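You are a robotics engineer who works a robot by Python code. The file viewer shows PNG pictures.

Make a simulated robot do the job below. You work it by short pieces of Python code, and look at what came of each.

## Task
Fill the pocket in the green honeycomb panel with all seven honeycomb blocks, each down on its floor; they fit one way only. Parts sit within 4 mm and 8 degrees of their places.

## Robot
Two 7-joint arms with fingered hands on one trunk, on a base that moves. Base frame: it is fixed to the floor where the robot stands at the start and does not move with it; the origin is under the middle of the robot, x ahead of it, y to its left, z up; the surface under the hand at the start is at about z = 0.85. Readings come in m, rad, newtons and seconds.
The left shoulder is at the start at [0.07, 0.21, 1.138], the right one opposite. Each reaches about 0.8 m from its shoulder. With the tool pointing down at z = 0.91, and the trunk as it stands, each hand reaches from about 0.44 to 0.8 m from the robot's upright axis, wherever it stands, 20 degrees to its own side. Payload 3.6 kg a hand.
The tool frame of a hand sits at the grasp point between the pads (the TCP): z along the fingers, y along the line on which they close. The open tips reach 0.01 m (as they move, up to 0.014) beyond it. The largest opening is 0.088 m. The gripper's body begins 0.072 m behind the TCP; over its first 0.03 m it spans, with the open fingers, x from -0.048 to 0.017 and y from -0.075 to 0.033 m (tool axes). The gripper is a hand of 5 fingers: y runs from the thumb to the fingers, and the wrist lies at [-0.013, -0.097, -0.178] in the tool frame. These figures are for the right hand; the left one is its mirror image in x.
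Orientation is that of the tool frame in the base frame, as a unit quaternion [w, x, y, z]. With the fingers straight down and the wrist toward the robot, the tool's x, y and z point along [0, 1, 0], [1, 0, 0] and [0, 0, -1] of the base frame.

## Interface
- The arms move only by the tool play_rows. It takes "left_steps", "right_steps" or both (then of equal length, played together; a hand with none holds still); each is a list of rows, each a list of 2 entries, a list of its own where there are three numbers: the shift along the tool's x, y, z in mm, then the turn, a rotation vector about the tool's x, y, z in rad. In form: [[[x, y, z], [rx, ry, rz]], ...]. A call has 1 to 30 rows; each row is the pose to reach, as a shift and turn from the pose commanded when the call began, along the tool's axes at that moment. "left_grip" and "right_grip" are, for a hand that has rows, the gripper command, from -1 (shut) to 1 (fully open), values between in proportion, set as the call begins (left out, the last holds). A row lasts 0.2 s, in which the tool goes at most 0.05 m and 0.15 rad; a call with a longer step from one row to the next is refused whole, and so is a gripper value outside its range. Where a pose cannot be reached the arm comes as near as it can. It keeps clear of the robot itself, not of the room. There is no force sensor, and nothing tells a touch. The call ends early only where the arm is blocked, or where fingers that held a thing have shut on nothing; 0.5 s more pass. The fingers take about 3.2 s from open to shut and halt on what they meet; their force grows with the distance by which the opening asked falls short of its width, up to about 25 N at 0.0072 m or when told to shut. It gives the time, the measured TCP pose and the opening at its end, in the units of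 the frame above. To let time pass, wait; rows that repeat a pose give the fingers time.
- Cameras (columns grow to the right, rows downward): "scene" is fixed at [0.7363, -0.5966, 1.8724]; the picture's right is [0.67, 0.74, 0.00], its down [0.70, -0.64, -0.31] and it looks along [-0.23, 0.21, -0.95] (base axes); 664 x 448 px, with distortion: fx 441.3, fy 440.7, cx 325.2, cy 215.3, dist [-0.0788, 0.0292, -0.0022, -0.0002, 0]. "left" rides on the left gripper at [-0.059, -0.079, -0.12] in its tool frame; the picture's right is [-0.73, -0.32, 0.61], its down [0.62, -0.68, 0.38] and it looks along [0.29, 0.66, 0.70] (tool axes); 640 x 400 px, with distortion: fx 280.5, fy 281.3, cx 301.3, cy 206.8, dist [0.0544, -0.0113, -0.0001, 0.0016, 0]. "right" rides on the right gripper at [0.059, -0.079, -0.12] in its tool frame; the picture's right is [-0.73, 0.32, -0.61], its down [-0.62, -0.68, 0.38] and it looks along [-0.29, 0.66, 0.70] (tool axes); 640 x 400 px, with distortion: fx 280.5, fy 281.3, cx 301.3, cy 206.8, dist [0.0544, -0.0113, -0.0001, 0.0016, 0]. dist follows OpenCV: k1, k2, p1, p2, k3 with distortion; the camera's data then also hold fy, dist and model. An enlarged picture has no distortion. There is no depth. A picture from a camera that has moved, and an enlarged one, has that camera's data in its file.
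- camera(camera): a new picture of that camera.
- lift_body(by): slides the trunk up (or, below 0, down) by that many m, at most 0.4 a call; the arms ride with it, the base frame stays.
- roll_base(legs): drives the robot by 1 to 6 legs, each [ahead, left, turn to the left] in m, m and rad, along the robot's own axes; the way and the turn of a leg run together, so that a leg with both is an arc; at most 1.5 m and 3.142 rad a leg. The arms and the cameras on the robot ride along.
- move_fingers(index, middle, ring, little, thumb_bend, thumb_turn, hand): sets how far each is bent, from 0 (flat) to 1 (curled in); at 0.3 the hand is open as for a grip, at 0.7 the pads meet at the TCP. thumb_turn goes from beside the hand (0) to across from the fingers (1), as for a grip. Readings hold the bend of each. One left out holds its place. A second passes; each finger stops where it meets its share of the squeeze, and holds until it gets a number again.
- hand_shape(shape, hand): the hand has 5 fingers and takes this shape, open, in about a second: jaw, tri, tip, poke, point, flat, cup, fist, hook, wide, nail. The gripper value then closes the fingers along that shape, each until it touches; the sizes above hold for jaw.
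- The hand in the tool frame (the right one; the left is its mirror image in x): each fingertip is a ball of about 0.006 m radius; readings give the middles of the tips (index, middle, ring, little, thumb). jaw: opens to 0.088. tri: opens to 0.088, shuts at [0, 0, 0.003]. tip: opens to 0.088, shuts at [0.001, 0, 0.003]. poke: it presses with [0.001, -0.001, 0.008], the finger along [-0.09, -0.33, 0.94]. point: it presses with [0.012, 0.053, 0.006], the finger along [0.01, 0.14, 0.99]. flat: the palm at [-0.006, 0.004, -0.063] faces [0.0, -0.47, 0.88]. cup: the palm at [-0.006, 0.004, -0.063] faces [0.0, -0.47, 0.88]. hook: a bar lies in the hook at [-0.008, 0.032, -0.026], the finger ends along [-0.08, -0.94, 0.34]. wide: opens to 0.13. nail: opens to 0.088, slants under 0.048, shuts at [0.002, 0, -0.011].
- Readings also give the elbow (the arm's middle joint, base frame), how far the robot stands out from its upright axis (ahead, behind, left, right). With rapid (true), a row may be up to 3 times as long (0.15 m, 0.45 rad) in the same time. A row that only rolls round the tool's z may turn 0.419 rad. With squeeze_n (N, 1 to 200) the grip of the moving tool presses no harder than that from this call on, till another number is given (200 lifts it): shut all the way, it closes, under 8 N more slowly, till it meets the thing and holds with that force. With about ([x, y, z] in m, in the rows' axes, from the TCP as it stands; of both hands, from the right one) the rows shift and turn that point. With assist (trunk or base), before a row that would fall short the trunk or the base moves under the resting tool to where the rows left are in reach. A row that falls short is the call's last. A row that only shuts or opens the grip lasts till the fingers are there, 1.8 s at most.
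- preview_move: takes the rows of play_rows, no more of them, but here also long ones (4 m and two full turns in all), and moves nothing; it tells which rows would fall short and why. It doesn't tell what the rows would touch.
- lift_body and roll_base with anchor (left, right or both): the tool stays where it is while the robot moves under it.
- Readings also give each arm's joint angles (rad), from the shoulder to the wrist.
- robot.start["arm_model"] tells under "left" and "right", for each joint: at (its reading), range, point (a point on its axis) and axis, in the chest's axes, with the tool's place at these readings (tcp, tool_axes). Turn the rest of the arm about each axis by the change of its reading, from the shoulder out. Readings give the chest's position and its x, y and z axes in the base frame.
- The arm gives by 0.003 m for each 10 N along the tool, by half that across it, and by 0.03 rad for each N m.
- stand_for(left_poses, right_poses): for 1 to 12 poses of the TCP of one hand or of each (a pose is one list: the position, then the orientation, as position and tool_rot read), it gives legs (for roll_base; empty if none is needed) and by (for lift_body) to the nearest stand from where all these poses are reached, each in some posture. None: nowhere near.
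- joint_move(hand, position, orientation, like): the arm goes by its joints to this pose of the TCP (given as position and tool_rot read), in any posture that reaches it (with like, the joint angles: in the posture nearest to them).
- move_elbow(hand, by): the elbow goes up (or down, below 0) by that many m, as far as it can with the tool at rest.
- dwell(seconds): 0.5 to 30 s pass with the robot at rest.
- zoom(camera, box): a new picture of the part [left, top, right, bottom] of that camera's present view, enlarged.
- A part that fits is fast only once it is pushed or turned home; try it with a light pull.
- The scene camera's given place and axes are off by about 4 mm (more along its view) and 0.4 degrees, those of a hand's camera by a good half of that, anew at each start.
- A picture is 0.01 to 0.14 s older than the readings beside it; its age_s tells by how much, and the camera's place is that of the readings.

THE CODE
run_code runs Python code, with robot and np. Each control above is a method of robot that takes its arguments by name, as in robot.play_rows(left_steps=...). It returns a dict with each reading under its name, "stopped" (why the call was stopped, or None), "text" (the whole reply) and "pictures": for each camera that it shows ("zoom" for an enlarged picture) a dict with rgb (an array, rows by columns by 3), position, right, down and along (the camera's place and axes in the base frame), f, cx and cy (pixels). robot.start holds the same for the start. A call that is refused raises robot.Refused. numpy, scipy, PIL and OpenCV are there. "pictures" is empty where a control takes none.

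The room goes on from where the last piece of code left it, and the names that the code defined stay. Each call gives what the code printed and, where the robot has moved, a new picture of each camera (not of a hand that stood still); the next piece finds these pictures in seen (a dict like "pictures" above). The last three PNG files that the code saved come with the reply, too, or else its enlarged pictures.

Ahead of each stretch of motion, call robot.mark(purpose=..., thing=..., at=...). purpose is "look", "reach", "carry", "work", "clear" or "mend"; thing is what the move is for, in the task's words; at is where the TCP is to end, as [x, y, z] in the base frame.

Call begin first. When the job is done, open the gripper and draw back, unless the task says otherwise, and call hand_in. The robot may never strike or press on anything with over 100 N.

Request:
begin()

```text
The code runs in /workdir/runs/start0.
time: 0.0
left_position: [0.4711, -0.0467, 1.1667]
left_tool_rot: [0.0, 0.707, 0.708, -0.001]
left_finger_gap: 0.0875
left_shape: jaw
left_bend: [0.3, 0.3, 0.3, 0.3, 0.3, 0.97]
left_fingertips: [[-0.0047, 0.0483, 0.0017], [0.0092, 0.05, 0.0027], [0.023, 0.0499, 0.0005], [0.036, 0.0482, -0.0159], [-0.0001, -0.0498, 0.0013]]
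left_joint angles: [2.323, 0.225, -1.744, 1.695, 1.658, -1.41, 1.456]
left_elbow: [0.2943, 0.2521, 1.3418]
right_position: [0.3682, -0.4207, 1.1227]
right_tool_rot: [-0.001, 0.708, 0.706, -0.001]
right_finger_gap: 0.0882
right_shape: jaw
right_bend: [0.3, 0.3, 0.3, 0.3, 0.3, 0.97]
right_fingertips: [[0.0053, 0.0486, 0.0023], [-0.0093, 0.0499, 0.0028], [-0.023, 0.0507, -0.0002], [-0.0362, 0.0478, -0.0166], [0.0008, -0.0496, 0.0008]]
right_joint angles: [0.737, 2.164, -0.478, 2.135, 1.953, -0.988, 0.272]
right_elbow: [-0.0179, -0.4712, 1.273]
trunk travel left (down, up): [-0.674, 0.266]
robot x, y, heading: [0.001, 0.0004, -0.003]
stands out: [0.536, 0.267, 0.307, 0.545]
chest position: [0.0019, -0.0015, 1.1369]
chest axes: [[1.0, 0.0, -0.0017], [0.0, 1.0, 0.0015], [0.0017, -0.0015, 1.0]]
at 0 s; pictures: scene, right, left
```

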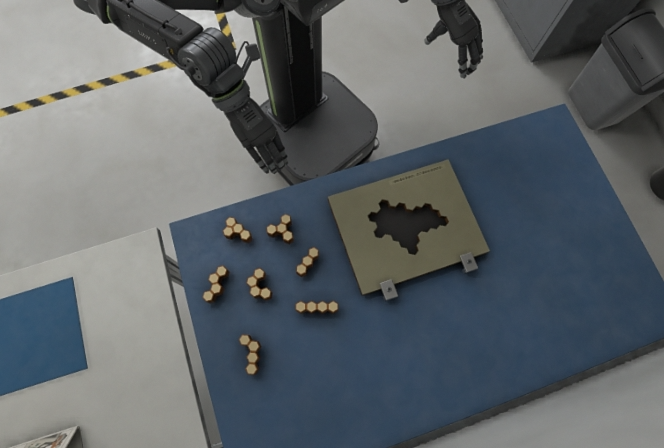

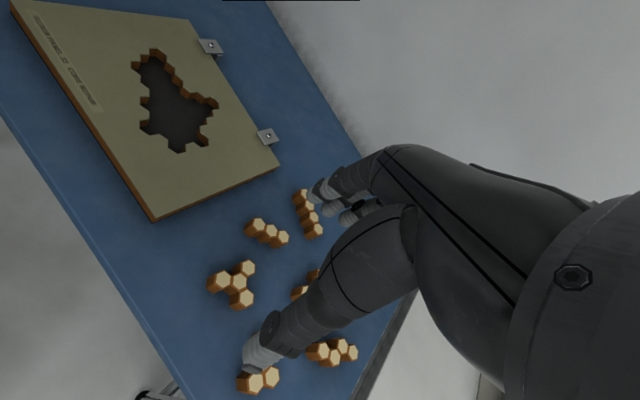

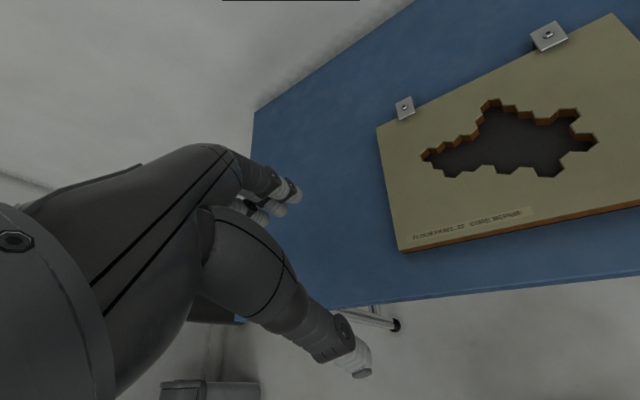

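```python
import cv2, json
from PIL import Image
print(robot.start.keys())
for k,v in robot.start['pictures'].items():
    print(k, {a:(b if a!='rgb' else b.shape) for a,b in v.items()})
print(robot.start['arm_model'])
z1=robot.zoom(camera='scene', box=[350,175,470,275])
z2=robot.zoom(camera='scene', box=[190,200,350,390])
for z in (z1,z2):
    print({a:(b if a!='rgb' else b.shape) for a,b in z['pictures']['zoom'].items()})
print(z1['text'])
```

```text
dict_keys(['stopped', 'text', 'time', 'left_position', 'left_tool_rot', 'left_finger_gap', 'left_shape', 'left_bend', 'left_fingertips', 'left_joint angles', 'left_elbow', 'right_position', 'right_tool_rot', 'right_finger_gap', 'right_shape', 'right_bend', 'right_fingertips', 'right_joint angles', 'right_elbow', 'trunk travel left (down, up)', 'robot x, y, heading', 'stands out', 'chest position', 'chest axes', 'pictures', 'arm_model'])
scene {'position': array([ 0.7363, -0.5966,  1.8724]), 'right': array([0.67  , 0.7423, 0.    ]), 'down': array([ 0.7046, -0.636 , -0.3148]), 'along': array([-0.2337,  0.2109, -0.9492]), 'f': 441.3, 'cx': 325.2, 'cy': 215.3, 'fy': 440.7, 'dist': array([-0.0788,  0.0292, -0.0022, -0.0002,  0.    ]), 'model': 'radial', 'age_s': 0.017, 'rgb': (448, 664, 3)}
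right {'position': array([ 0.2884, -0.3605,  1.2448]), 'right': array([ 0.3237, -0.7265,  0.6063]), 'down': array([-0.6818, -0.6233, -0.3829]), 'along': array([ 0.656 , -0.2894, -0.6971]), 'f': 280.5, 'cx': 301.3, 'cy': 206.8, 'fy': 281.3, 'dist': array([ 0.0544, -0.0113, -0.0001,  0.0016,  0.    ]), 'model': 'radial', 'age_s': 0.029, 'rgb': (400, 640, 3)}
left {'position': array([ 0.3922, -0.1059,  1.2872]), 'right': array([-0.3231, -0.7255, -0.6076]), 'down': array([-0.6822,  0.6235, -0.3818]), 'along': array([ 0.6558,  0.2912, -0.6964]), 'f': 280.5, 'cx': 301.3, 'cy': 206.8, 'fy': 281.3, 'dist': array([ 0.0544, -0.0113, -0.0001,  0.0016,  0.    ]), 'model': 'radial', 'age_s': 0.023, 'rgb': (400, 640, 3)}
{'left': {'at': [2.32356, 0.22585, -1.74393, 1.69489, 1.65736, -1.4104, 1.45508], 'range': [[-1.15192, 2.96706], [-0.40143, 2.56563], [-2.56563, 2.56563], [0.03491, 2.51327], [-2.86234, 2.86234], [-1.41372, 1.41372], [-3.00197, 3.00197]], 'point': [[0.0681, 0.1441, 0.0], [0.0681, 0.212, -0.0001], [0.1334, 0.2327, 0.0613], [0.294, 0.2531, 0.2054], [0.3331, 0.1648, 0.2195], [0.3705, -0.0294, 0.2085], [0.4037, -0.0295, 0.1646]], 'axis': [[0.0, -1.0, 0.0015], [-0.6849, 0.0011, 0.7287], [-0.7102, -0.225, -0.6671], [0.6465, 0.1668, -0.7445], [-0.1887, 0.9804, 0.0559], [-0.7924, -0.1184, -0.5984], [-0.6028, 0.0015, 0.7979]], 'slides': [False, False, False, False, False, False, False], 'tcp': [0.4676, -0.0424, 0.0308], 'tool_axes': [[-0.0015, 1.0, -0.003], [1.0, 0.0015, 0.0012], [0.0013, -0.003, -1.0]]}, 'right': {'at': [0.73723, 2.16491, -0.47752, 2.13401, 1.9532, -0.98821, 0.27262], 'range': [[-1.15192, 2.96706], [-0.40143, 2.56563], [-2.56563, 2.56563], [0.03491, 2.51327], [-2.86234, 2.86234], [-1.41372, 1.41372], [-3.00197, 3.00197]], 'point': [[0.0681, -0.1406, 0.0005],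 [0.0681, -0.2085, 0.0006], [0.0334, -0.2847, 0.0388], [-0.021, -0.47, 0.1371], [0.0746, -0.4734, 0.1566], [0.2673, -0.4289, 0.1658], [0.3005, -0.429, 0.122]], 'axis': [[0.0, -1.0, 0.0015], [-0.7392, -0.001, -0.6735], [-0.377, -0.828, 0.4151], [-0.1559, 0.4985, 0.8528], [0.9733, 0.225, 0.0464], [0.2147, -0.9627, 0.1645], [0.6038, -0.0016, -0.7972]], 'slides': [False, False, False, False, False, False, False], 'tcp': [0.3646, -0.4166, -0.0118], 'tool_axes': [[-0.0001, 1.0, -0.002], [1.0, 0.0001, 0.0024], [0.0024, -0.002, -1.0]]}}
{'position': array([ 0.7363, -0.5966,  1.8724]), 'right': array([0.67  , 0.7423, 0.    ]), 'down': array([ 0.7046, -0.636 , -0.3148]), 'along': array([-0.2337,  0.2109, -0.9492]), 'f': 1949.1, 'cx': -46.0, 'cy': 179.3, 'age_s': 0.017, 'rgb': (447, 664, 3)}
{'position': array([ 0.7363, -0.5966,  1.8724]), 'right': array([0.67  , 0.7423, 0.    ]), 'down': array([ 0.7046, -0.636 , -0.3148]), 'along': array([-0.2337,  0.2109, -0.9492]), 'f': 1015.7, 'cx': 461.7, 'cy': 35.3, 'age_s': 0.017, 'rgb': (447, 664, 3)}
4.42 times; it has an f, cx and cy of its own
at 0 s; pictures: 002_zoom.png, 003_zoom.png
```

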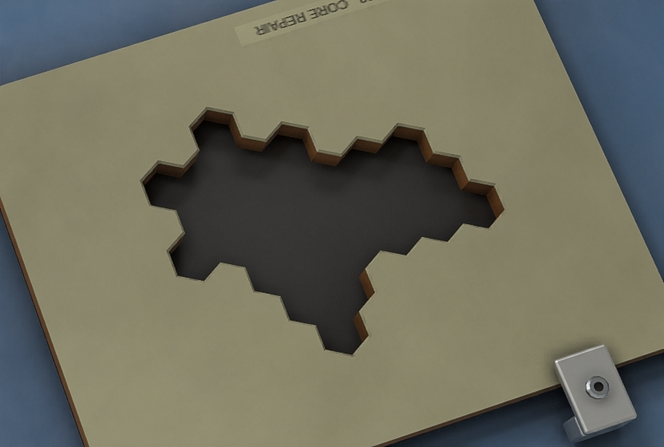

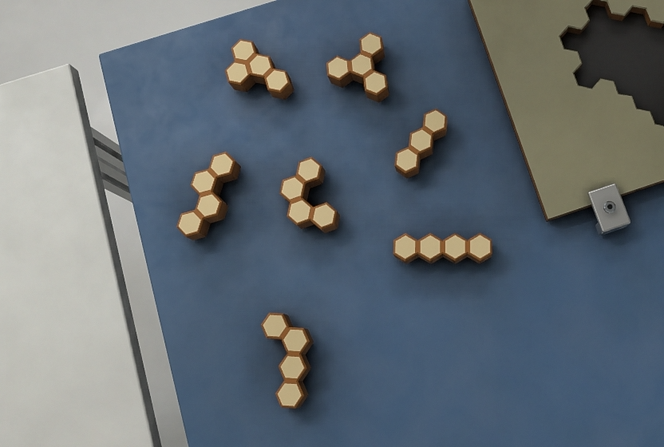

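```python
import os,pickle
Z={}
def zoom(cam,box,name=None):
    r=robot.zoom(camera=cam,box=[int(b) for b in box]); p=r['pictures']['zoom']
    if name: Z[name]=p
    return p
def save(img,name):
    Image.fromarray(np.ascontiguousarray(img)).save(name)
def proj(p,X):
    X=np.atleast_2d(X)-p['position']
    x=X@p['right']/(X@p['along']); y=X@p['down']/(X@p['along'])
    if 'dist' in p:
        k1,k2,p1,p2,k3=p['dist']; r2=x*x+y*y; s=1+k1*r2+k2*r2**2+k3*r2**3
        x,y=x*s+2*p1*x*y+p2*(r2+2*x*x), y*s+p1*(r2+2*y*y)+2*p2*x*y
    return np.stack([p['f']*x+p['cx'],p.get('fy',p['f'])*y+p['cy']],-1)
def ray(p,uv):
    uv=np.atleast_2d(np.array(uv,float))
    if 'dist' in p:
        K=np.array([[p['f'],0,p['cx']],[0,p.get('fy',p['f']),p['cy']],[0,0,1]])
        n=cv2.undistortPoints(uv[:,None,:],K,np.array(p['dist']))[:,0,:]
    else:
        n=(uv-[p['cx'],p['cy']])/p['f']
    return n[:,:1]*p['right']+n[:,1:]*p['down']+p['along']
def back(p,uv,z):
    d=ray(p,uv); t=(z-p['position'][2])/d[:,2]
    return p['position']+t[:,None]*d
def ortho(p,xr,yr,z,res=0.0005):
    # picture with x up, y to the left
    xs=np.arange(xr[1],xr[0],-res); ys=np.arange(yr[1],yr[0],-res)
    X,Y=np.meshgrid(xs,ys,indexing='ij')
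    uv=proj(p,np.stack([X.ravel(),Y.ravel(),np.full(X.size,z)],-1)).reshape(X.shape+(2,)).astype(np.float32)
    return cv2.remap(p['rgb'],uv[...,0],uv[...,1],cv2.INTER_CUBIC)
zoom('scene',[358,190,458,260],'s_pocket')
zoom('right',[115,35,235,165],'r_pocket')
zoom('left',[410,85,610,195],'l_pocket')
print(os.listdir('.'))
```

```text
['now.json', '.link', '.new', '.mark', '.shown', 'printed.txt', 'pics']
at 0 s; pictures: 004_zoom.png, 005_zoom.png, 006_zoom.png
```

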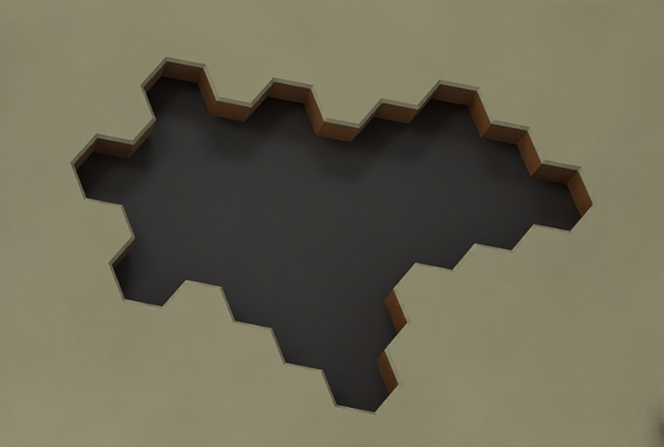

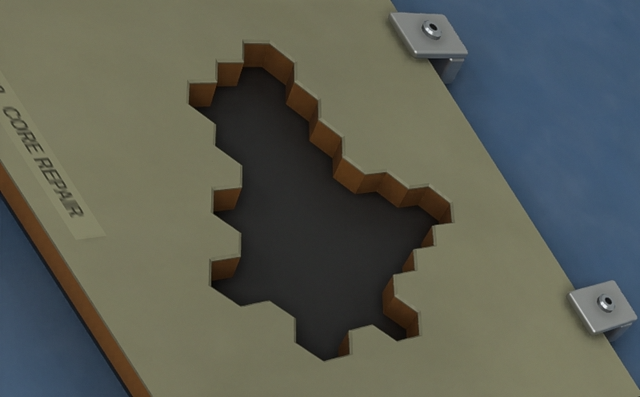

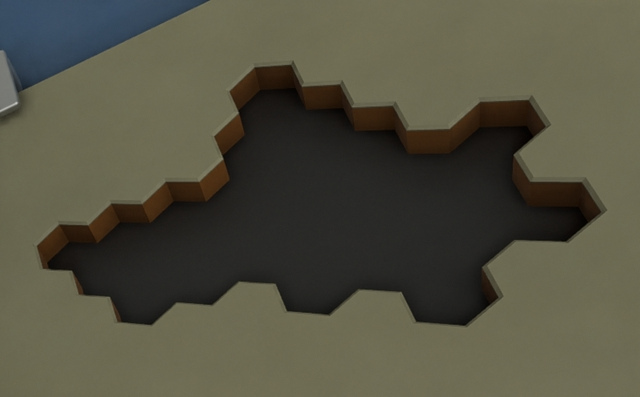

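```python
zoom('scene',[215,205,325,280],'s_b1')
zoom('scene',[185,245,295,320],'s_b2')
zoom('scene',[230,295,345,380],'s_b3')
```

```text
at 0 s; pictures: 007_zoom.png, 008_zoom.png, 009_zoom.png
```

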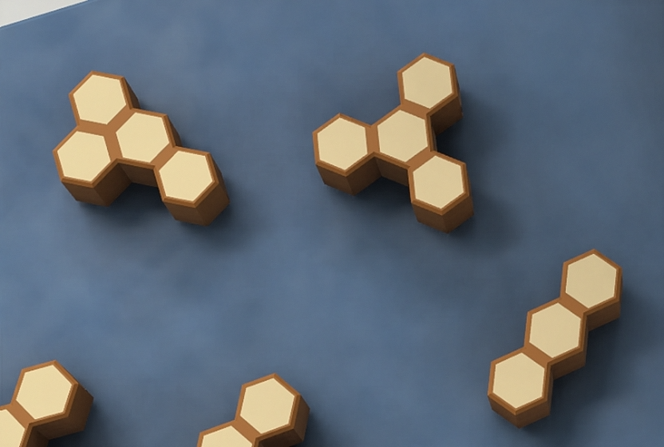

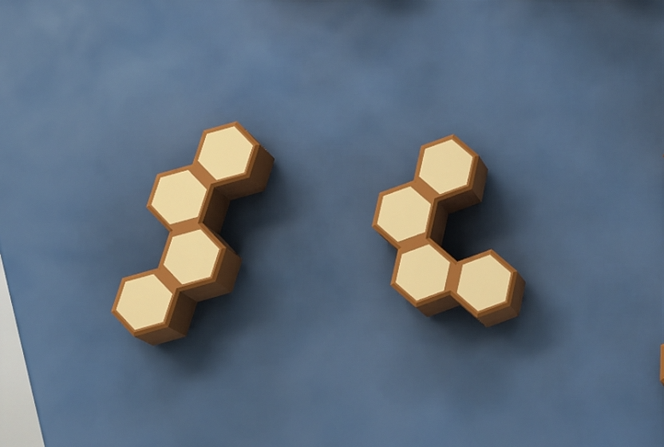

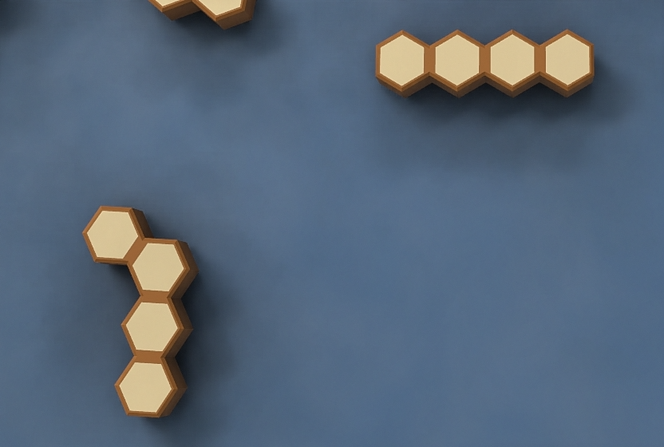

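```python
zoom('right',[190,240,290,320],'r_b1')
zoom('right',[230,180,340,255],'r_b2')
zoom('right',[225,320,370,400],'r_b3')
```

```text
at 0 s; pictures: 010_zoom.png, 011_zoom.png, 012_zoom.png
```

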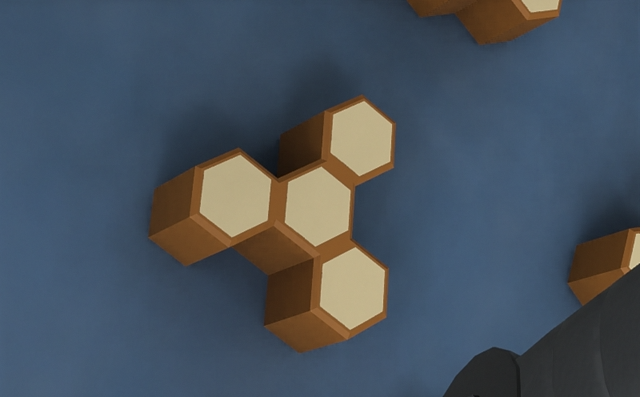

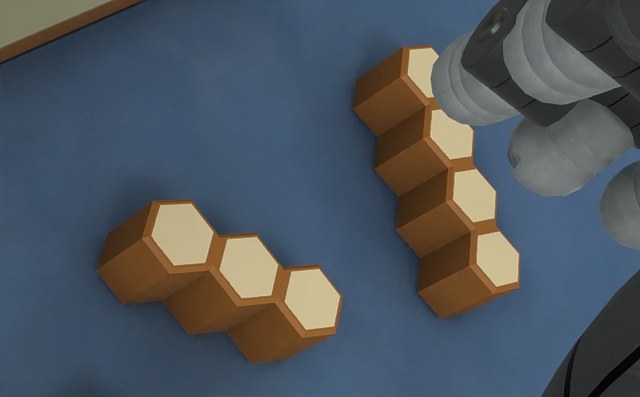

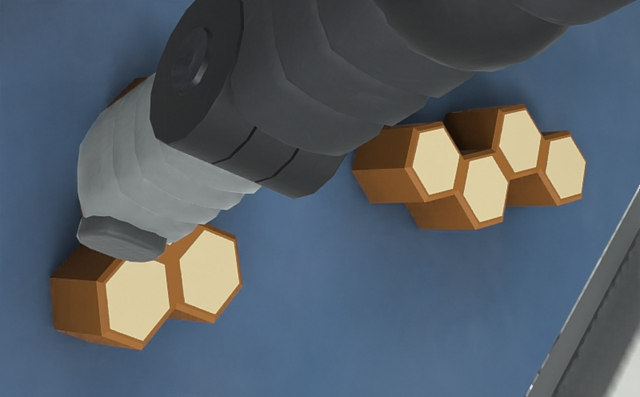

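```python
from scipy import ndimage as ndi
from scipy.optimize import least_squares
from scipy.spatial.transform import Rotation as Rot
np.set_printoptions(precision=4,suppress=True,linewidth=160)
def caps(p,minA=300):
    im=p['rgb'].astype(float); R,G,B=im[...,0],im[...,1],im[...,2]
    m=(G>0.8*R)&(R>B*1.15)&(R>135)&(R>=G)
    m=ndi.binary_opening(m,iterations=1)
    L,n=ndi.label(m); out=[]
    for i in range(1,n+1):
        yy,xx=np.nonzero(L==i)
        if len(xx)<minA: continue
        if xx.min()<2 or yy.min()<2 or xx.max()>m.shape[1]-3 or yy.max()>m.shape[0]-3: continue
        out.append((xx.mean(),yy.mean(),len(xx)))
    return out
for k in ['s_b1','s_b2','s_b3','r_b1','r_b2','r_b3']:
    print(k)
    for c in caps(Z[k]):
        print('  ',np.round(c,1), back(Z[k],c[:2],0.88)[0])
def tri(obs):
    A=np.zeros((3,3));b=np.zeros(3)
    for p,uv in obs:
        d=ray(p,uv)[0]; d/=np.linalg.norm(d); M=np.eye(3)-np.outer(d,d); A+=M;b+=M@p['position']
    X=np.linalg.solve(A,b)
    res=[]
    for p,uv in obs:
        d=ray(p,uv)[0]; d/=np.linalg.norm(d); M=np.eye(3)-np.outer(d,d); res.append(np.linalg.norm(M@(X-p['position'])))
    return X,np.array(res)
```

```text
s_b1
   [ 426.7   82.3 1868. ] [ 0.4361 -0.4514  0.88  ]
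   [  99.3   99.1 1893. ] [ 0.3539 -0.553   0.88  ]
   [ 402.   135.5 1906. ] [ 0.4464 -0.4731  0.88  ]
   [ 142.   137.1 1925. ] [ 0.3777 -0.5502  0.88  ]
   [ 341.8  143.3 1913. ] [ 0.4329 -0.4929  0.88  ]
   [  83.4  155.8 1929. ] [ 0.3682 -0.5723  0.88  ]
   [ 185.3  175.6 1947. ] [ 0.4016 -0.5474  0.88  ]
   [ 437.7  181.7 1940. ] [ 0.4704 -0.475   0.88  ]
   [ 590.5  280.4 2005. ] [ 0.5407 -0.4567  0.88  ]
   [ 554.7  330.  2047. ] [ 0.5462 -0.4801  0.88  ]
   [ 518.3  380.1 2084. ] [ 0.5515 -0.5035  0.88  ]
   [  43.5  391.7 2108. ] [ 0.4325 -0.6422  0.88  ]
   [ 266.8  405.5 2112. ] [ 0.4942 -0.5817  0.88  ]
s_b2
   [ 224.9  152.8 2052. ] [ 0.4324 -0.6422  0.88  ]
   [ 445.4  166.3 2057. ] [ 0.4941 -0.5818  0.88  ]
   [ 178.6  196.8 2083. ] [ 0.434  -0.6661  0.88  ]
   [ 403.6  213.7 2089. ] [ 0.4976 -0.6055  0.88  ]
   [ 190.9  256.4 2130. ] [ 0.4556 -0.6767  0.88  ]
   [ 422.4  272.  2131. ] [ 0.5199 -0.6143  0.88  ]
   [ 483.5  282.5 2138. ] [ 0.5388 -0.5995  0.88  ]
   [ 143.7  301.5 2169. ] [ 0.4572 -0.7006  0.88  ]
s_b3
   [ 511.9   59.4 1665. ] [ 0.6465 -0.5246  0.88  ]
   [ 567.2   59.3 1671. ] [ 0.6626 -0.5068  0.88  ]
   [ 401.5   59.9 1688. ] [ 0.6145 -0.5604  0.88  ]
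   [ 456.6   59.7 1684. ] [ 0.6305 -0.5425  0.88  ]
   [ 112.1  234.2 1805. ] [ 0.5872 -0.6996  0.88  ]
   [ 157.7  266.6 1832. ] [ 0.6104 -0.6935  0.88  ]
   [ 151.4  326.3 1870. ] [ 0.6273 -0.7106  0.88  ]
   [ 144.9  386.8 1916. ] [ 0.6441 -0.7277  0.88  ]
r_b1
   [ 361.  138. 3421.] [ 0.4715 -0.4777  0.88  ]
   [ 235.1  195.5 4275. ] [ 0.4367 -0.4542  0.88  ]
   [ 317.5  206.1 3854. ] [ 0.4473 -0.476   0.88  ]
   [ 351.9  287.9 3947. ] [ 0.4337 -0.4961  0.88  ]
r_b2
   [ 421.8   68.4 1017. ] [ 0.6646 -0.5051  0.88  ]
   [ 450.8  135.3 1504. ] [ 0.6485 -0.5266  0.88  ]
   [ 474.1  195.1 1742. ] [ 0.6335 -0.5446  0.88  ]
   [ 182.   233.9 2878. ] [ 0.5422 -0.4587  0.88  ]
   [ 497.4  258.4 1792. ] [ 0.6174 -0.5628  0.88  ]
   [ 248.5  267.  2696. ] [ 0.5479 -0.4823  0.88  ]
   [ 312.   298.7 2523. ] [ 0.5534 -0.5058  0.88  ]
r_b3
   [ 519.8  140.5 1940. ] [ 0.458  -0.6813  0.88  ]
   [ 435.6  160.8 2290. ] [ 0.4344 -0.6467  0.88  ]
   [ 565.3  167.1 1847. ] [ 0.4598 -0.7055  0.88  ]
   [ 485.3  188.5 2166. ] [ 0.4361 -0.6708  0.88  ]
   [ 208.8  271.7 3650. ] [ 0.3691 -0.5767  0.88  ]
   [ 137.   297.6 3988. ] [ 0.3542 -0.5575  0.88  ]
at 0 s; pictures: none, as the robot has not moved
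```

```python
print(tri([(Z['s_b1'],(437.7,181.7)),(Z['r_b1'],(361,138))]))
print(tri([(Z['s_b1'],(426.7,82.3)),(Z['r_b1'],(235.1,195.5))]))
print(tri([(Z['s_b1'],(554.7,330)),(Z['r_b2'],(248.5,267))]))
print(tri([(Z['s_b3'],(401.5,59.9)),(Z['r_b2'],(497.4,258.4))]))
print(tri([(Z['s_b2'],(143.7,301.5)),(Z['r_b3'],(565.3,167.1))]))
# pocket corners
print(tri([(Z['s_pocket'],(375,413)),(Z['r_pocket'],(430,184)),(Z['l_pocket'],(254,63))]))
print(tri([(Z['s_pocket'],(375,413)),(Z['r_pocket'],(455,203)),(Z['l_pocket'],(254,63))]))
print(tri([(Z['s_pocket'],(594,205)),(Z['r_pocket'],(270,40)),(Z['l_pocket'],(36,246))]))
ims=[ortho(Z[k],(0.50,0.74),(-0.35,-0.11),0.868,0.0004) for k in ['s_pocket','r_pocket','l_pocket']]
save(np.hstack(ims),'o.png')
```

```text
(array([ 0.4706, -0.4761,  0.8826]), array([0.0009, 0.0009]))
(array([ 0.4363, -0.4527,  0.8824]), array([0.0011, 0.0011]))
(array([ 0.5464, -0.4809,  0.8825]), array([0.0006, 0.0006]))
(array([ 0.6148, -0.5608,  0.8831]), array([0.0003, 0.0003]))
(array([ 0.458 , -0.7006,  0.8846]), array([0.0006, 0.0006]))
(array([ 0.6994, -0.2793,  0.8742]), array([0.0062, 0.0103, 0.0053]))
(array([ 0.7017, -0.2851,  0.8724]), array([0.001 , 0.0005, 0.0014]))
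(array([ 0.7003, -0.1645,  0.8705]), array([0.0015, 0.0023, 0.0024]))
at 0 s; pictures: o.png
```

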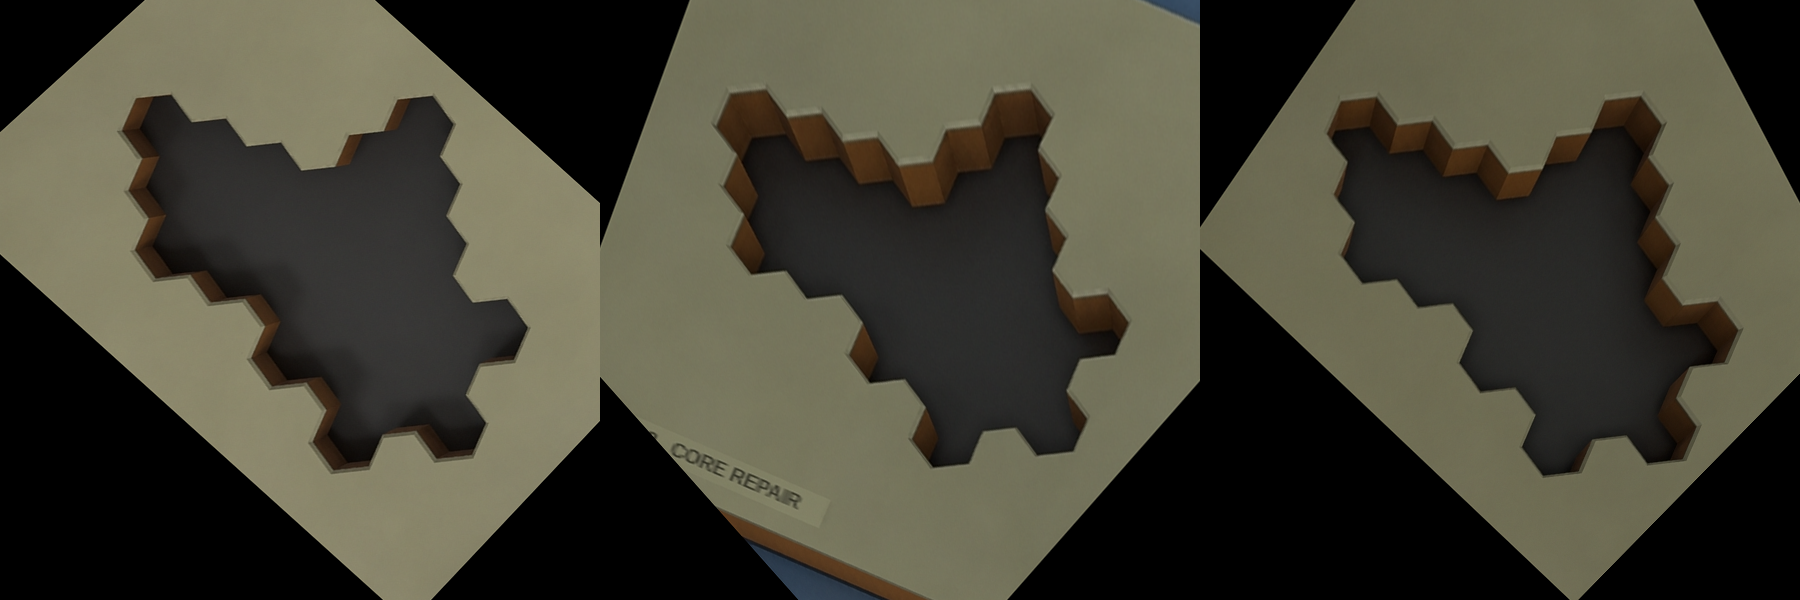

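```python
P=0.024
def hexv(th): return np.array([[np.cos(th),np.sin(th)],[np.cos(th+np.pi/3),np.sin(th+np.pi/3)]])*P
o=ortho(Z['s_pocket'],(0.50,0.74),(-0.35,-0.11),0.868,0.0004).astype(float)
pm=~((o[...,1]>85)&(o[...,1]>0.85*o[...,0]))&(o.sum(-1)>5)
L,n=ndi.label(pm); pm=ndi.binary_fill_holes(L==L[280,350])
print('cells by area',pm.sum()*0.4**2/(24*24*np.sqrt(3)/2))
def px2w(u,v): return np.array([0.74-v*0.0004,-0.11-u*0.0004])
def w2px(w): return ((-0.11-w[...,1])/0.0004,(0.74-w[...,0])/0.0004)
c0=px2w(155,126); th=np.radians(6)
cells=[]
for i in range(-12,12):
  for j in range(-12,12):
    w=c0+np.array([i,j])@hexv(th); u,v=w2px(w)
    if 10<u<590 and 10<v<590 and pm[int(v)-8:int(v)+8,int(u)-8:int(u)+8].mean()>0.5: cells.append((i,j))
print(len(cells),cells)
B0={'pistol':[(0.3539,-0.553),(0.3777,-0.5502),(0.4016,-0.5474),(0.3682,-0.5723)],
'prop':[(0.4464,-0.4731),(0.4361,-0.4514),(0.4329,-0.4929),(0.4704,-0.475)],
'bar3':[(0.5407,-0.4567),(0.5462,-0.4801),(0.5515,-0.5035)],
'wave':[(0.4324,-0.6422),(0.434,-0.6661),(0.4556,-0.6767),(0.4572,-0.7006)],
'arch':[(0.4941,-0.5818),(0.4976,-0.6055),(0.5199,-0.6143),(0.5388,-0.5995)],
'bar4':[(0.6145,-0.5604),(0.6305,-0.5425),(0.6465,-0.5246),(0.6626,-0.5068)],
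'worm':[(0.5872,-0.6996),(0.6104,-0.6935),(0.6273,-0.7106),(0.6441,-0.7277)]}
SH={};POSE={}
for k,v in B0.items():
    v=np.array(v); d=v[1]-v[0]; a=np.arctan2(d[1],d[0])
    ij=np.round((v-v[0])@np.linalg.inv(hexv(a))).astype(int)
    r=least_squares(lambda q:((q[:2]+ij@hexv(q[2])*q[3])-v).ravel(),[*v[0],a,1])
    SH[k]=ij; POSE[k]=r.x[:3]; print(k,ij.tolist(),r.x[:2],np.degrees(r.x[2]),r.x[3],np.abs(r.fun).max())
def rot60(ij,n):
    ij=np.array(ij)
    for _ in range(n%6): ij=np.stack([-ij[:,1],ij[:,0]+ij[:,1]],-1)
    return ij
cs=set(cells)
def solve(flip):
    PL={}
    for k,ij in SH.items():
        PL[k]={}
        for f in ([0,1] if flip else [0]):
          for n in range(6):
            r=rot60(ij[:,::-1] if f else ij,n)
            for c in cells:
                s=[tuple(x) for x in (r+c).tolist()]
                if all(x in cs for x in s): PL[k].setdefault(frozenset(s),[]).append((f,n,c))
    sols=[]
    def rec(free,left,cur):
        if not free: sols.append(dict(cur)); return
        c=min(free)
        for k in left:
            for s in PL[k]:
                if c in s and s<=free:
                    cur[k]=(sorted(s),PL[k][s]); rec(free-s,left-{k},cur); del cur[k]
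    rec(frozenset(cs),frozenset(SH),{})
    return sols
sols=solve(False); print(len(sols),len(solve(True)))
for s in sols:
    for k,v in s.items(): print(k,v)
```

```text
cells by area 27.485721815220792
27 [(-4, -3), (-3, -5), (-3, -4), (-3, -3), (-3, -2), (-2, -5), (-2, -4), (-2, -3), (-2, -2), (-2, -1), (-2, 0), (-1, -6), (-1, -5), (-1, -4), (-1, -3), (-1, -2), (-1, -1), (-1, 0), (0, -5), (0, -4), (0, -3), (0, -2), (0, -1), (0, 0), (1, -5), (1, -4), (2, -5)]
pistol [[0, 0], [1, 0], [2, 0], [1, -1]] [ 0.3539 -0.553 ] 6.6877191545596615 1.001196920312846 3.792968378568684e-05
prop [[0, 0], [1, 0], [-1, 1], [0, -1]] [ 0.4464 -0.4731] 115.52599450714733 1.0008256293371354 4.999999891497353e-05
bar3 [[0, 0], [1, 0], [2, 0]] [ 0.5407 -0.4567] -77.00538319772937 1.0006248048058861 6.666666620847028e-05
wave [[0, 0], [1, 0], [1, 1], [2, 1]] [ 0.4324 -0.6422] -86.10291691096633 0.9996216910564839 2.8014551580080038e-05
arch [[0, 0], [1, 0], [1, 1], [0, 2]] [ 0.4941 -0.5818] -81.63776293384129 1.0002394877646716 6.321760363414697e-05
bar4 [[0, 0], [1, 0], [2, 0], [3, 0]] [ 0.6145 -0.5604] 48.106810897739386 1.000258473462591 4.0000000878226416e-05
worm [[0, 0], [1, 0], [2, -1], [3, -2]] [ 0.5872 -0.6996] 14.615156235336885 0.9998809284835188 3.1290071144551845e-05
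1 1
pistol ([(-4, -3), (-3, -5), (-3, -4), (-3, -3)], [(0, 4, (-3, -3))])
wave ([(-3, -2), (-2, -2), (-2, -1), (-1, -1)], [(0, 0, (-3, -2)), (0, 3, (-1, -1))])
arch ([(-2, -5), (-2, -4), (-1, -6), (-1, -4)], [(0, 3, (-1, -4))])
prop ([(-2, -3), (-1, -3), (-1, -2), (0, -4)], [(0, 1, (-1, -3)), (0, 3, (-1, -3)), (0, 5, (-1, -3))])
bar3 ([(-2, 0), (-1, 0), (0, 0)], [(0, 0, (-2, 0)), (0, 3, (0, 0))])
bar4 ([(-1, -5), (0, -5), (1, -5), (2, -5)], [(0, 0, (-1, -5)), (0, 3, (2, -5))])
worm ([(0, -3), (0, -2), (0, -1), (1, -4)], [(0, 2, (1, -4))])
at 0 s; pictures: none, as the robot has not moved
```

```python
sol=sols[0]
COL={'pistol':(255,80,80),'wave':(80,255,80),'arch':(80,120,255),'prop':(255,255,0),'bar3':(255,0,255),'bar4':(0,255,255),'worm':(255,160,0)}
def hexpts(c,th,af): 
    a=th+np.pi/6+np.arange(6)*np.pi/3
    return np.array(c)[:2]+af/np.sqrt(3)*np.stack([np.cos(a),np.sin(a)],-1)
im=ortho(robot.start['pictures']['scene'],(0.30,0.78),(-0.78,-0.08),0.875,0.0005).copy()
def W(w): w=np.atleast_2d(w); return np.round(np.stack([(-0.08-w[:,1])/0.0005,(0.78-w[:,0])/0.0005],-1)).astype(np.int32)
for k,(s,pl) in sol.items():
    for c in s:
        w=c0+np.array(c)@hexv(th); cv2.fillPoly(im,[W(hexpts(w,th,0.023))],COL[k]); cv2.putText(im,f'{c[0]},{c[1]}',tuple(int(a) for a in W(w)[0]+[-20,4]),0,0.38,(0,0,0),1)
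    print(k,[round((np.degrees(th)+60*n-np.degrees(POSE[k][2])+180)%360-180,1) for f,n,c in pl])
    for i,c in enumerate(B0[k]):
        cv2.fillPoly(im,[W(hexpts(c,POSE[k][2],0.023))],COL[k]); cv2.putText(im,str(i),tuple(int(a) for a in W(np.array(c))[0]+[-4,4]),0,0.4,(0,0,0),1)
save(im,'plan.png')
p=zoom('right',[203,255,263,315],'r_prop')
save(cv2.resize(p['rgb'],None,fx=2.5,fy=2.5,interpolation=cv2.INTER_CUBIC),'a.png')
print(p['f'])
p=zoom('left',[520,95,610,160],'l_p2')
save(cv2.resize(p['rgb'],None,fx=2.5,fy=2.5,interpolation=cv2.INTER_CUBIC),'b.png')
```

```text
pistol [np.float64(-120.7)]
wave [np.float64(92.1), np.float64(-87.9)]
arch [np.float64(-92.4)]
prop [np.float64(-49.5), np.float64(70.5), np.float64(-169.5)]
bar3 [np.float64(83.0), np.float64(-97.0)]
bar4 [np.float64(-42.1), np.float64(137.9)]
worm [np.float64(111.4)]
1876.3
at 0 s; pictures: plan.png, a.png, b.png
```

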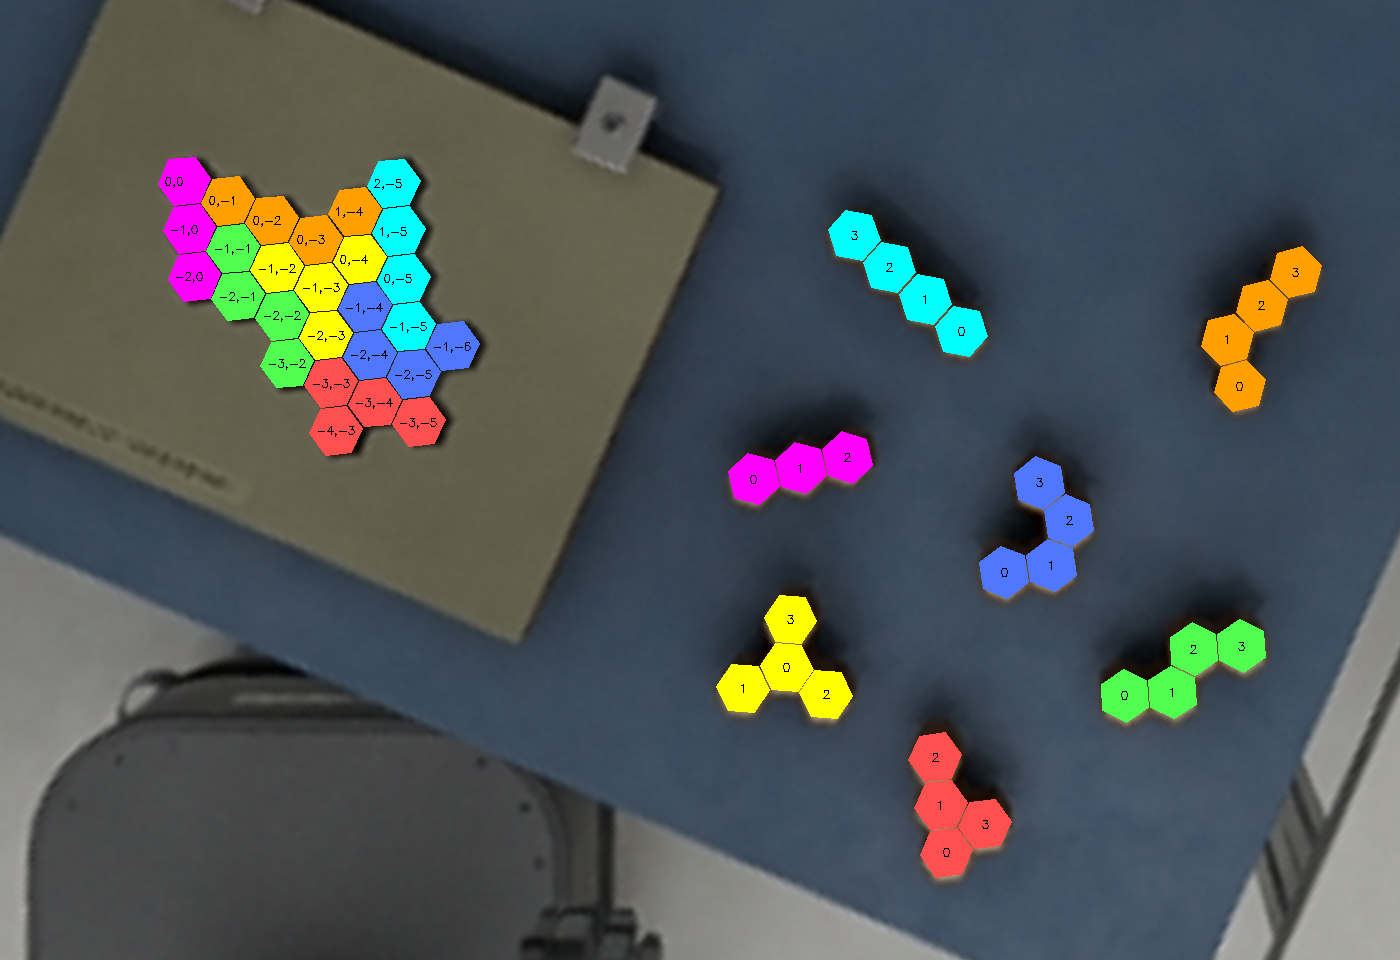

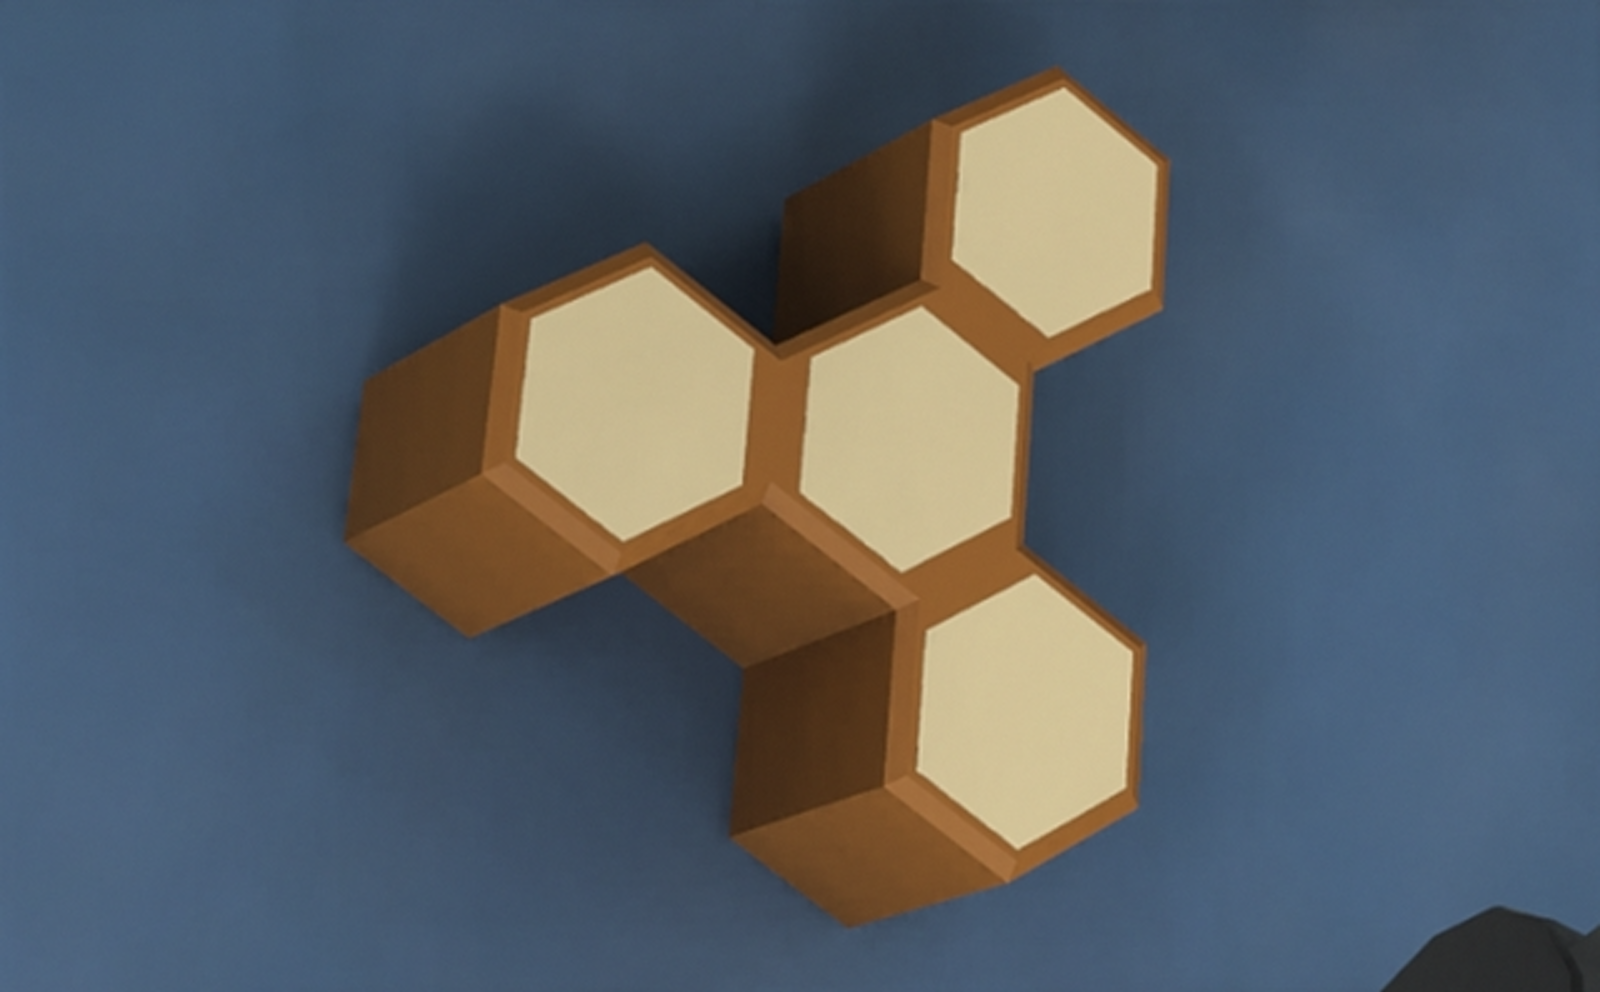

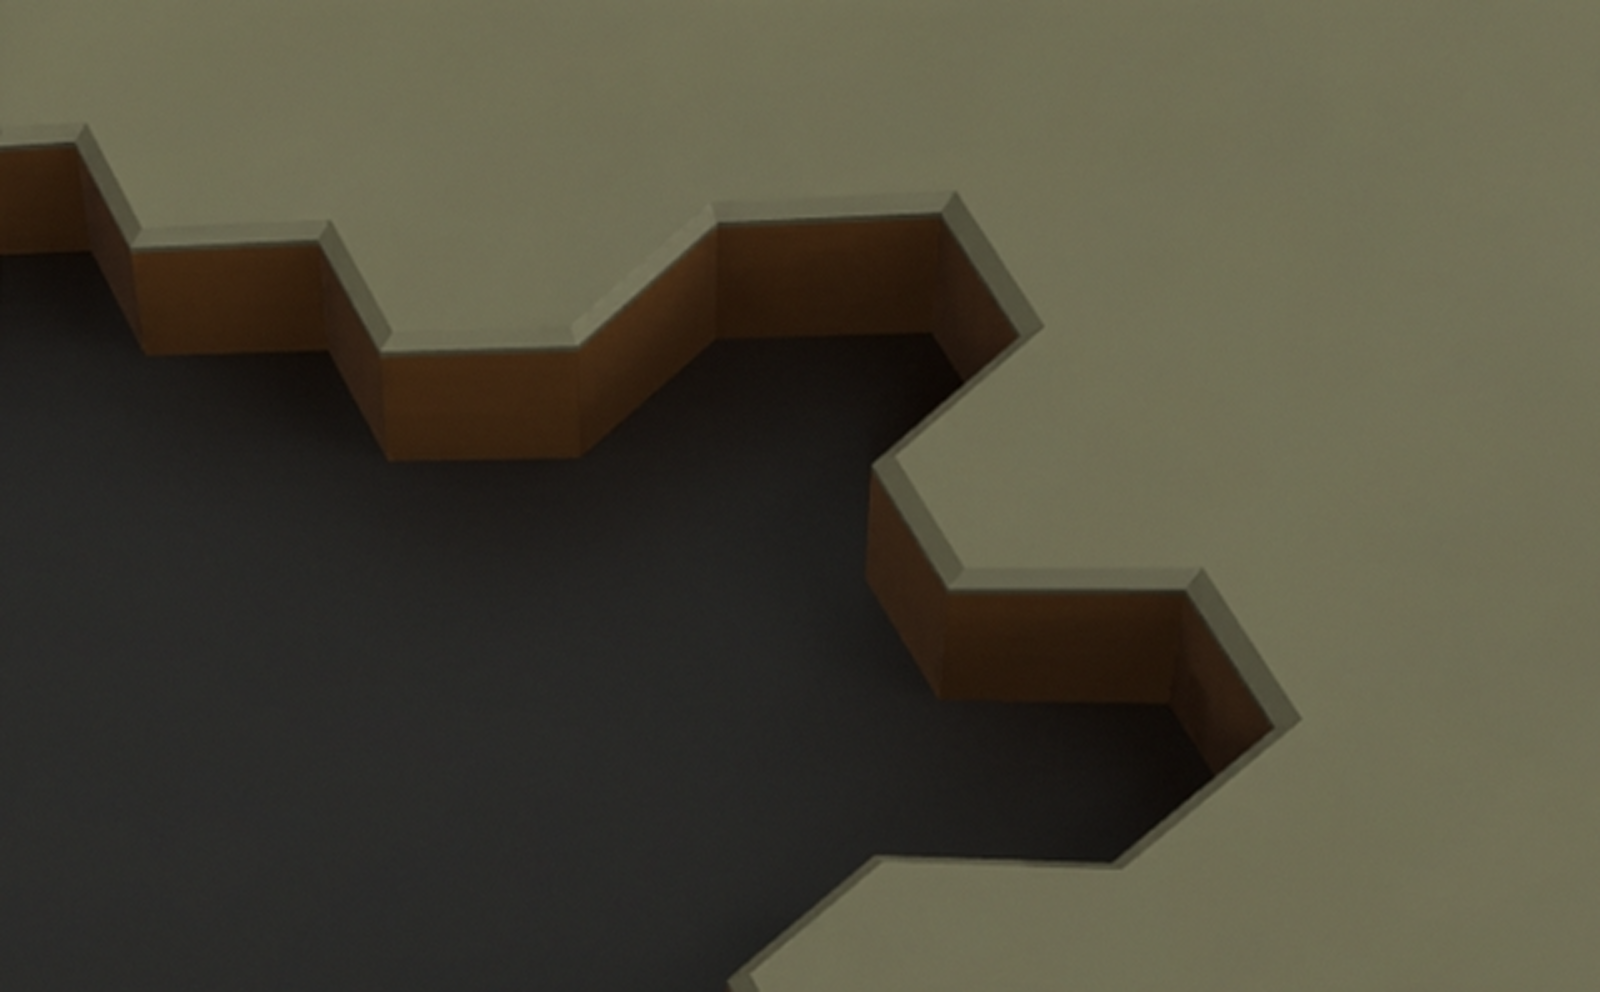

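```python
def U(uv,s=2.5): return (np.array(uv,float)+0.5)/s-0.5
p=Z['r_prop']
capc=[[(651,267),(754,349),(742,486),(623,542),(517,459),(531,318)],[(921,306),(1018,384),(1011,518),(901,573),(800,492),(811,357)],[(1063,87),(1157,165),(1151,289),(1048,338),(952,260),(961,133)],[(1035,574),(1132,652),(1126,788),(1017,850),(917,770),(927,630)]]
for zt in (0.878,0.880,0.882,0.884):
    cc=[back(p,U(c),zt) for c in capc]; m=[c.mean(0) for c in cc]
    print(zt,[np.linalg.norm(m[i]-m[1]).round(5) for i in (0,2,3)],[ (np.linalg.norm(c-c.mean(0),axis=1).mean()*np.sqrt(3)).round(5) for c in cc])
zt=0.881
m=[back(p,U(c),zt).mean(0) for c in capc]
for dz in (0.001,0.0015,0.002):
    c=back(p,U([(645,242),(501,304),(483,472),(613,575)]),zt-dz); print(dz,np.linalg.norm((c-m[0])[:,:2],axis=1)*np.sqrt(3))
    c=back(p,U([(1146,645),(1138,806),(1008,883),(886,787)]),zt-dz); print(dz,np.linalg.norm((c-m[3])[:,:2],axis=1)*np.sqrt(3))
def vert(p,top,bot,z):
    T=back(p,top,z)[0]
    r=least_squares(lambda h:(proj(p,T-[0,0,h[0]])[0]-bot),[0.02]); return r.x[0],r.fun
for t,b in [((483,472),(346,541)),((613,575),(472,638)),((886,787),(731,836)),((1008,883),(850,928)),((501,304),(365,382)),((895,609),(745,668))]:
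    print(vert(p,U(t),U(b),zt-0.0015))
p=Z['l_p2']
for t,b in [((383,351),(389,461)),((581,346),(581,457)),((947,590),(940,698)),((1185,590),(1170,703)),((716,223),(714,339))]:
    print('pocket',vert(p,U(t),U(b),0.868))
a=back(p,U([(963,568),(1203,568),(1302,718),(1119,869),(880,862)]),0.8695); b=back(p,U([(947,590),(1185,590),(1274,726),(1112,862),(875,856)]),0.868)
print(a,b)
p=Z['l_panel']=zoom('left',[380,220,470,270]); save(cv2.resize(p['rgb'],None,fx=2.5,fy=2.5,interpolation=cv2.INTER_CUBIC),'b.png')
p=Z['r_bar']=zoom('right',[285,190,335,245]); save(cv2.resize(p['rgb'],None,fx=2.5,fy=2.5,interpolation=cv2.INTER_CUBIC),'a.png')
```

```text
0.878 [np.float64(0.02432), np.float64(0.02434), np.float64(0.02439)] [np.float64(0.01927), np.float64(0.01927), np.float64(0.01928), np.float64(0.01921)]
0.88 [np.float64(0.02419), np.float64(0.0242), np.float64(0.02426)] [np.float64(0.01917), np.float64(0.01916), np.float64(0.01918), np.float64(0.01911)]
0.882 [np.float64(0.02406), np.float64(0.02407), np.float64(0.02412)] [np.float64(0.01906), np.float64(0.01906), np.float64(0.01907), np.float64(0.019)]
0.884 [np.float64(0.02393), np.float64(0.02394), np.float64(0.02399)] [np.float64(0.01896), np.float64(0.01895), np.float64(0.01897), np.float64(0.0189)]
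0.001 [0.023  0.0235 0.0233 0.0233]
0.001 [0.0225 0.0227 0.0234 0.0234]
0.0015 [0.0232 0.0233 0.0229 0.0231]
0.0015 [0.023  0.0231 0.0233 0.0229]
0.002 [0.0235 0.0231 0.0225 0.0229]
0.002 [0.0235 0.0234 0.0231 0.0225]
(np.float64(0.029154929666822215), array([-0.1588, -0.3194]))
(np.float64(0.02884609163510815), array([-0.2286, -0.5238]))
(np.float64(0.029184216974626195), array([0.1945, 0.5943]))
(np.float64(0.02891270362975237), array([-0.0185, -0.065 ]))
(np.float64(0.029331288526231004), array([-0.3953, -0.7093]))
(np.float64(0.028756588104546784), array([-0.1817, -0.4723]))
pocket (np.float64(0.01691774240670767), array([ 1.2033, -0.0964]))
pocket (np.float64(0.016657271951502434), array([ 1.3141, -0.0359]))
pocket (np.float64(0.016284769454507155), array([-0.3016, -0.0226]))
pocket (np.float64(0.0165910317251434), array([-0.2866, -0.0409]))
pocket (np.float64(0.016759457932302862), array([0.5268, 0.0044]))
[[ 0.5808 -0.3015  0.8695]
 [ 0.5695 -0.3098  0.8695]
 [ 0.5552 -0.3037  0.8695]
 [ 0.5534 -0.288   0.8695]
 [ 0.5646 -0.2796  0.8695]] [[ 0.5807 -0.3001  0.868 ]
 [ 0.5695 -0.3085  0.868 ]
 [ 0.5565 -0.303   0.868 ]
 [ 0.5548 -0.2888  0.868 ]
 [ 0.5659 -0.2804  0.868 ]]
at 0 s; pictures: b.png, a.png
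```

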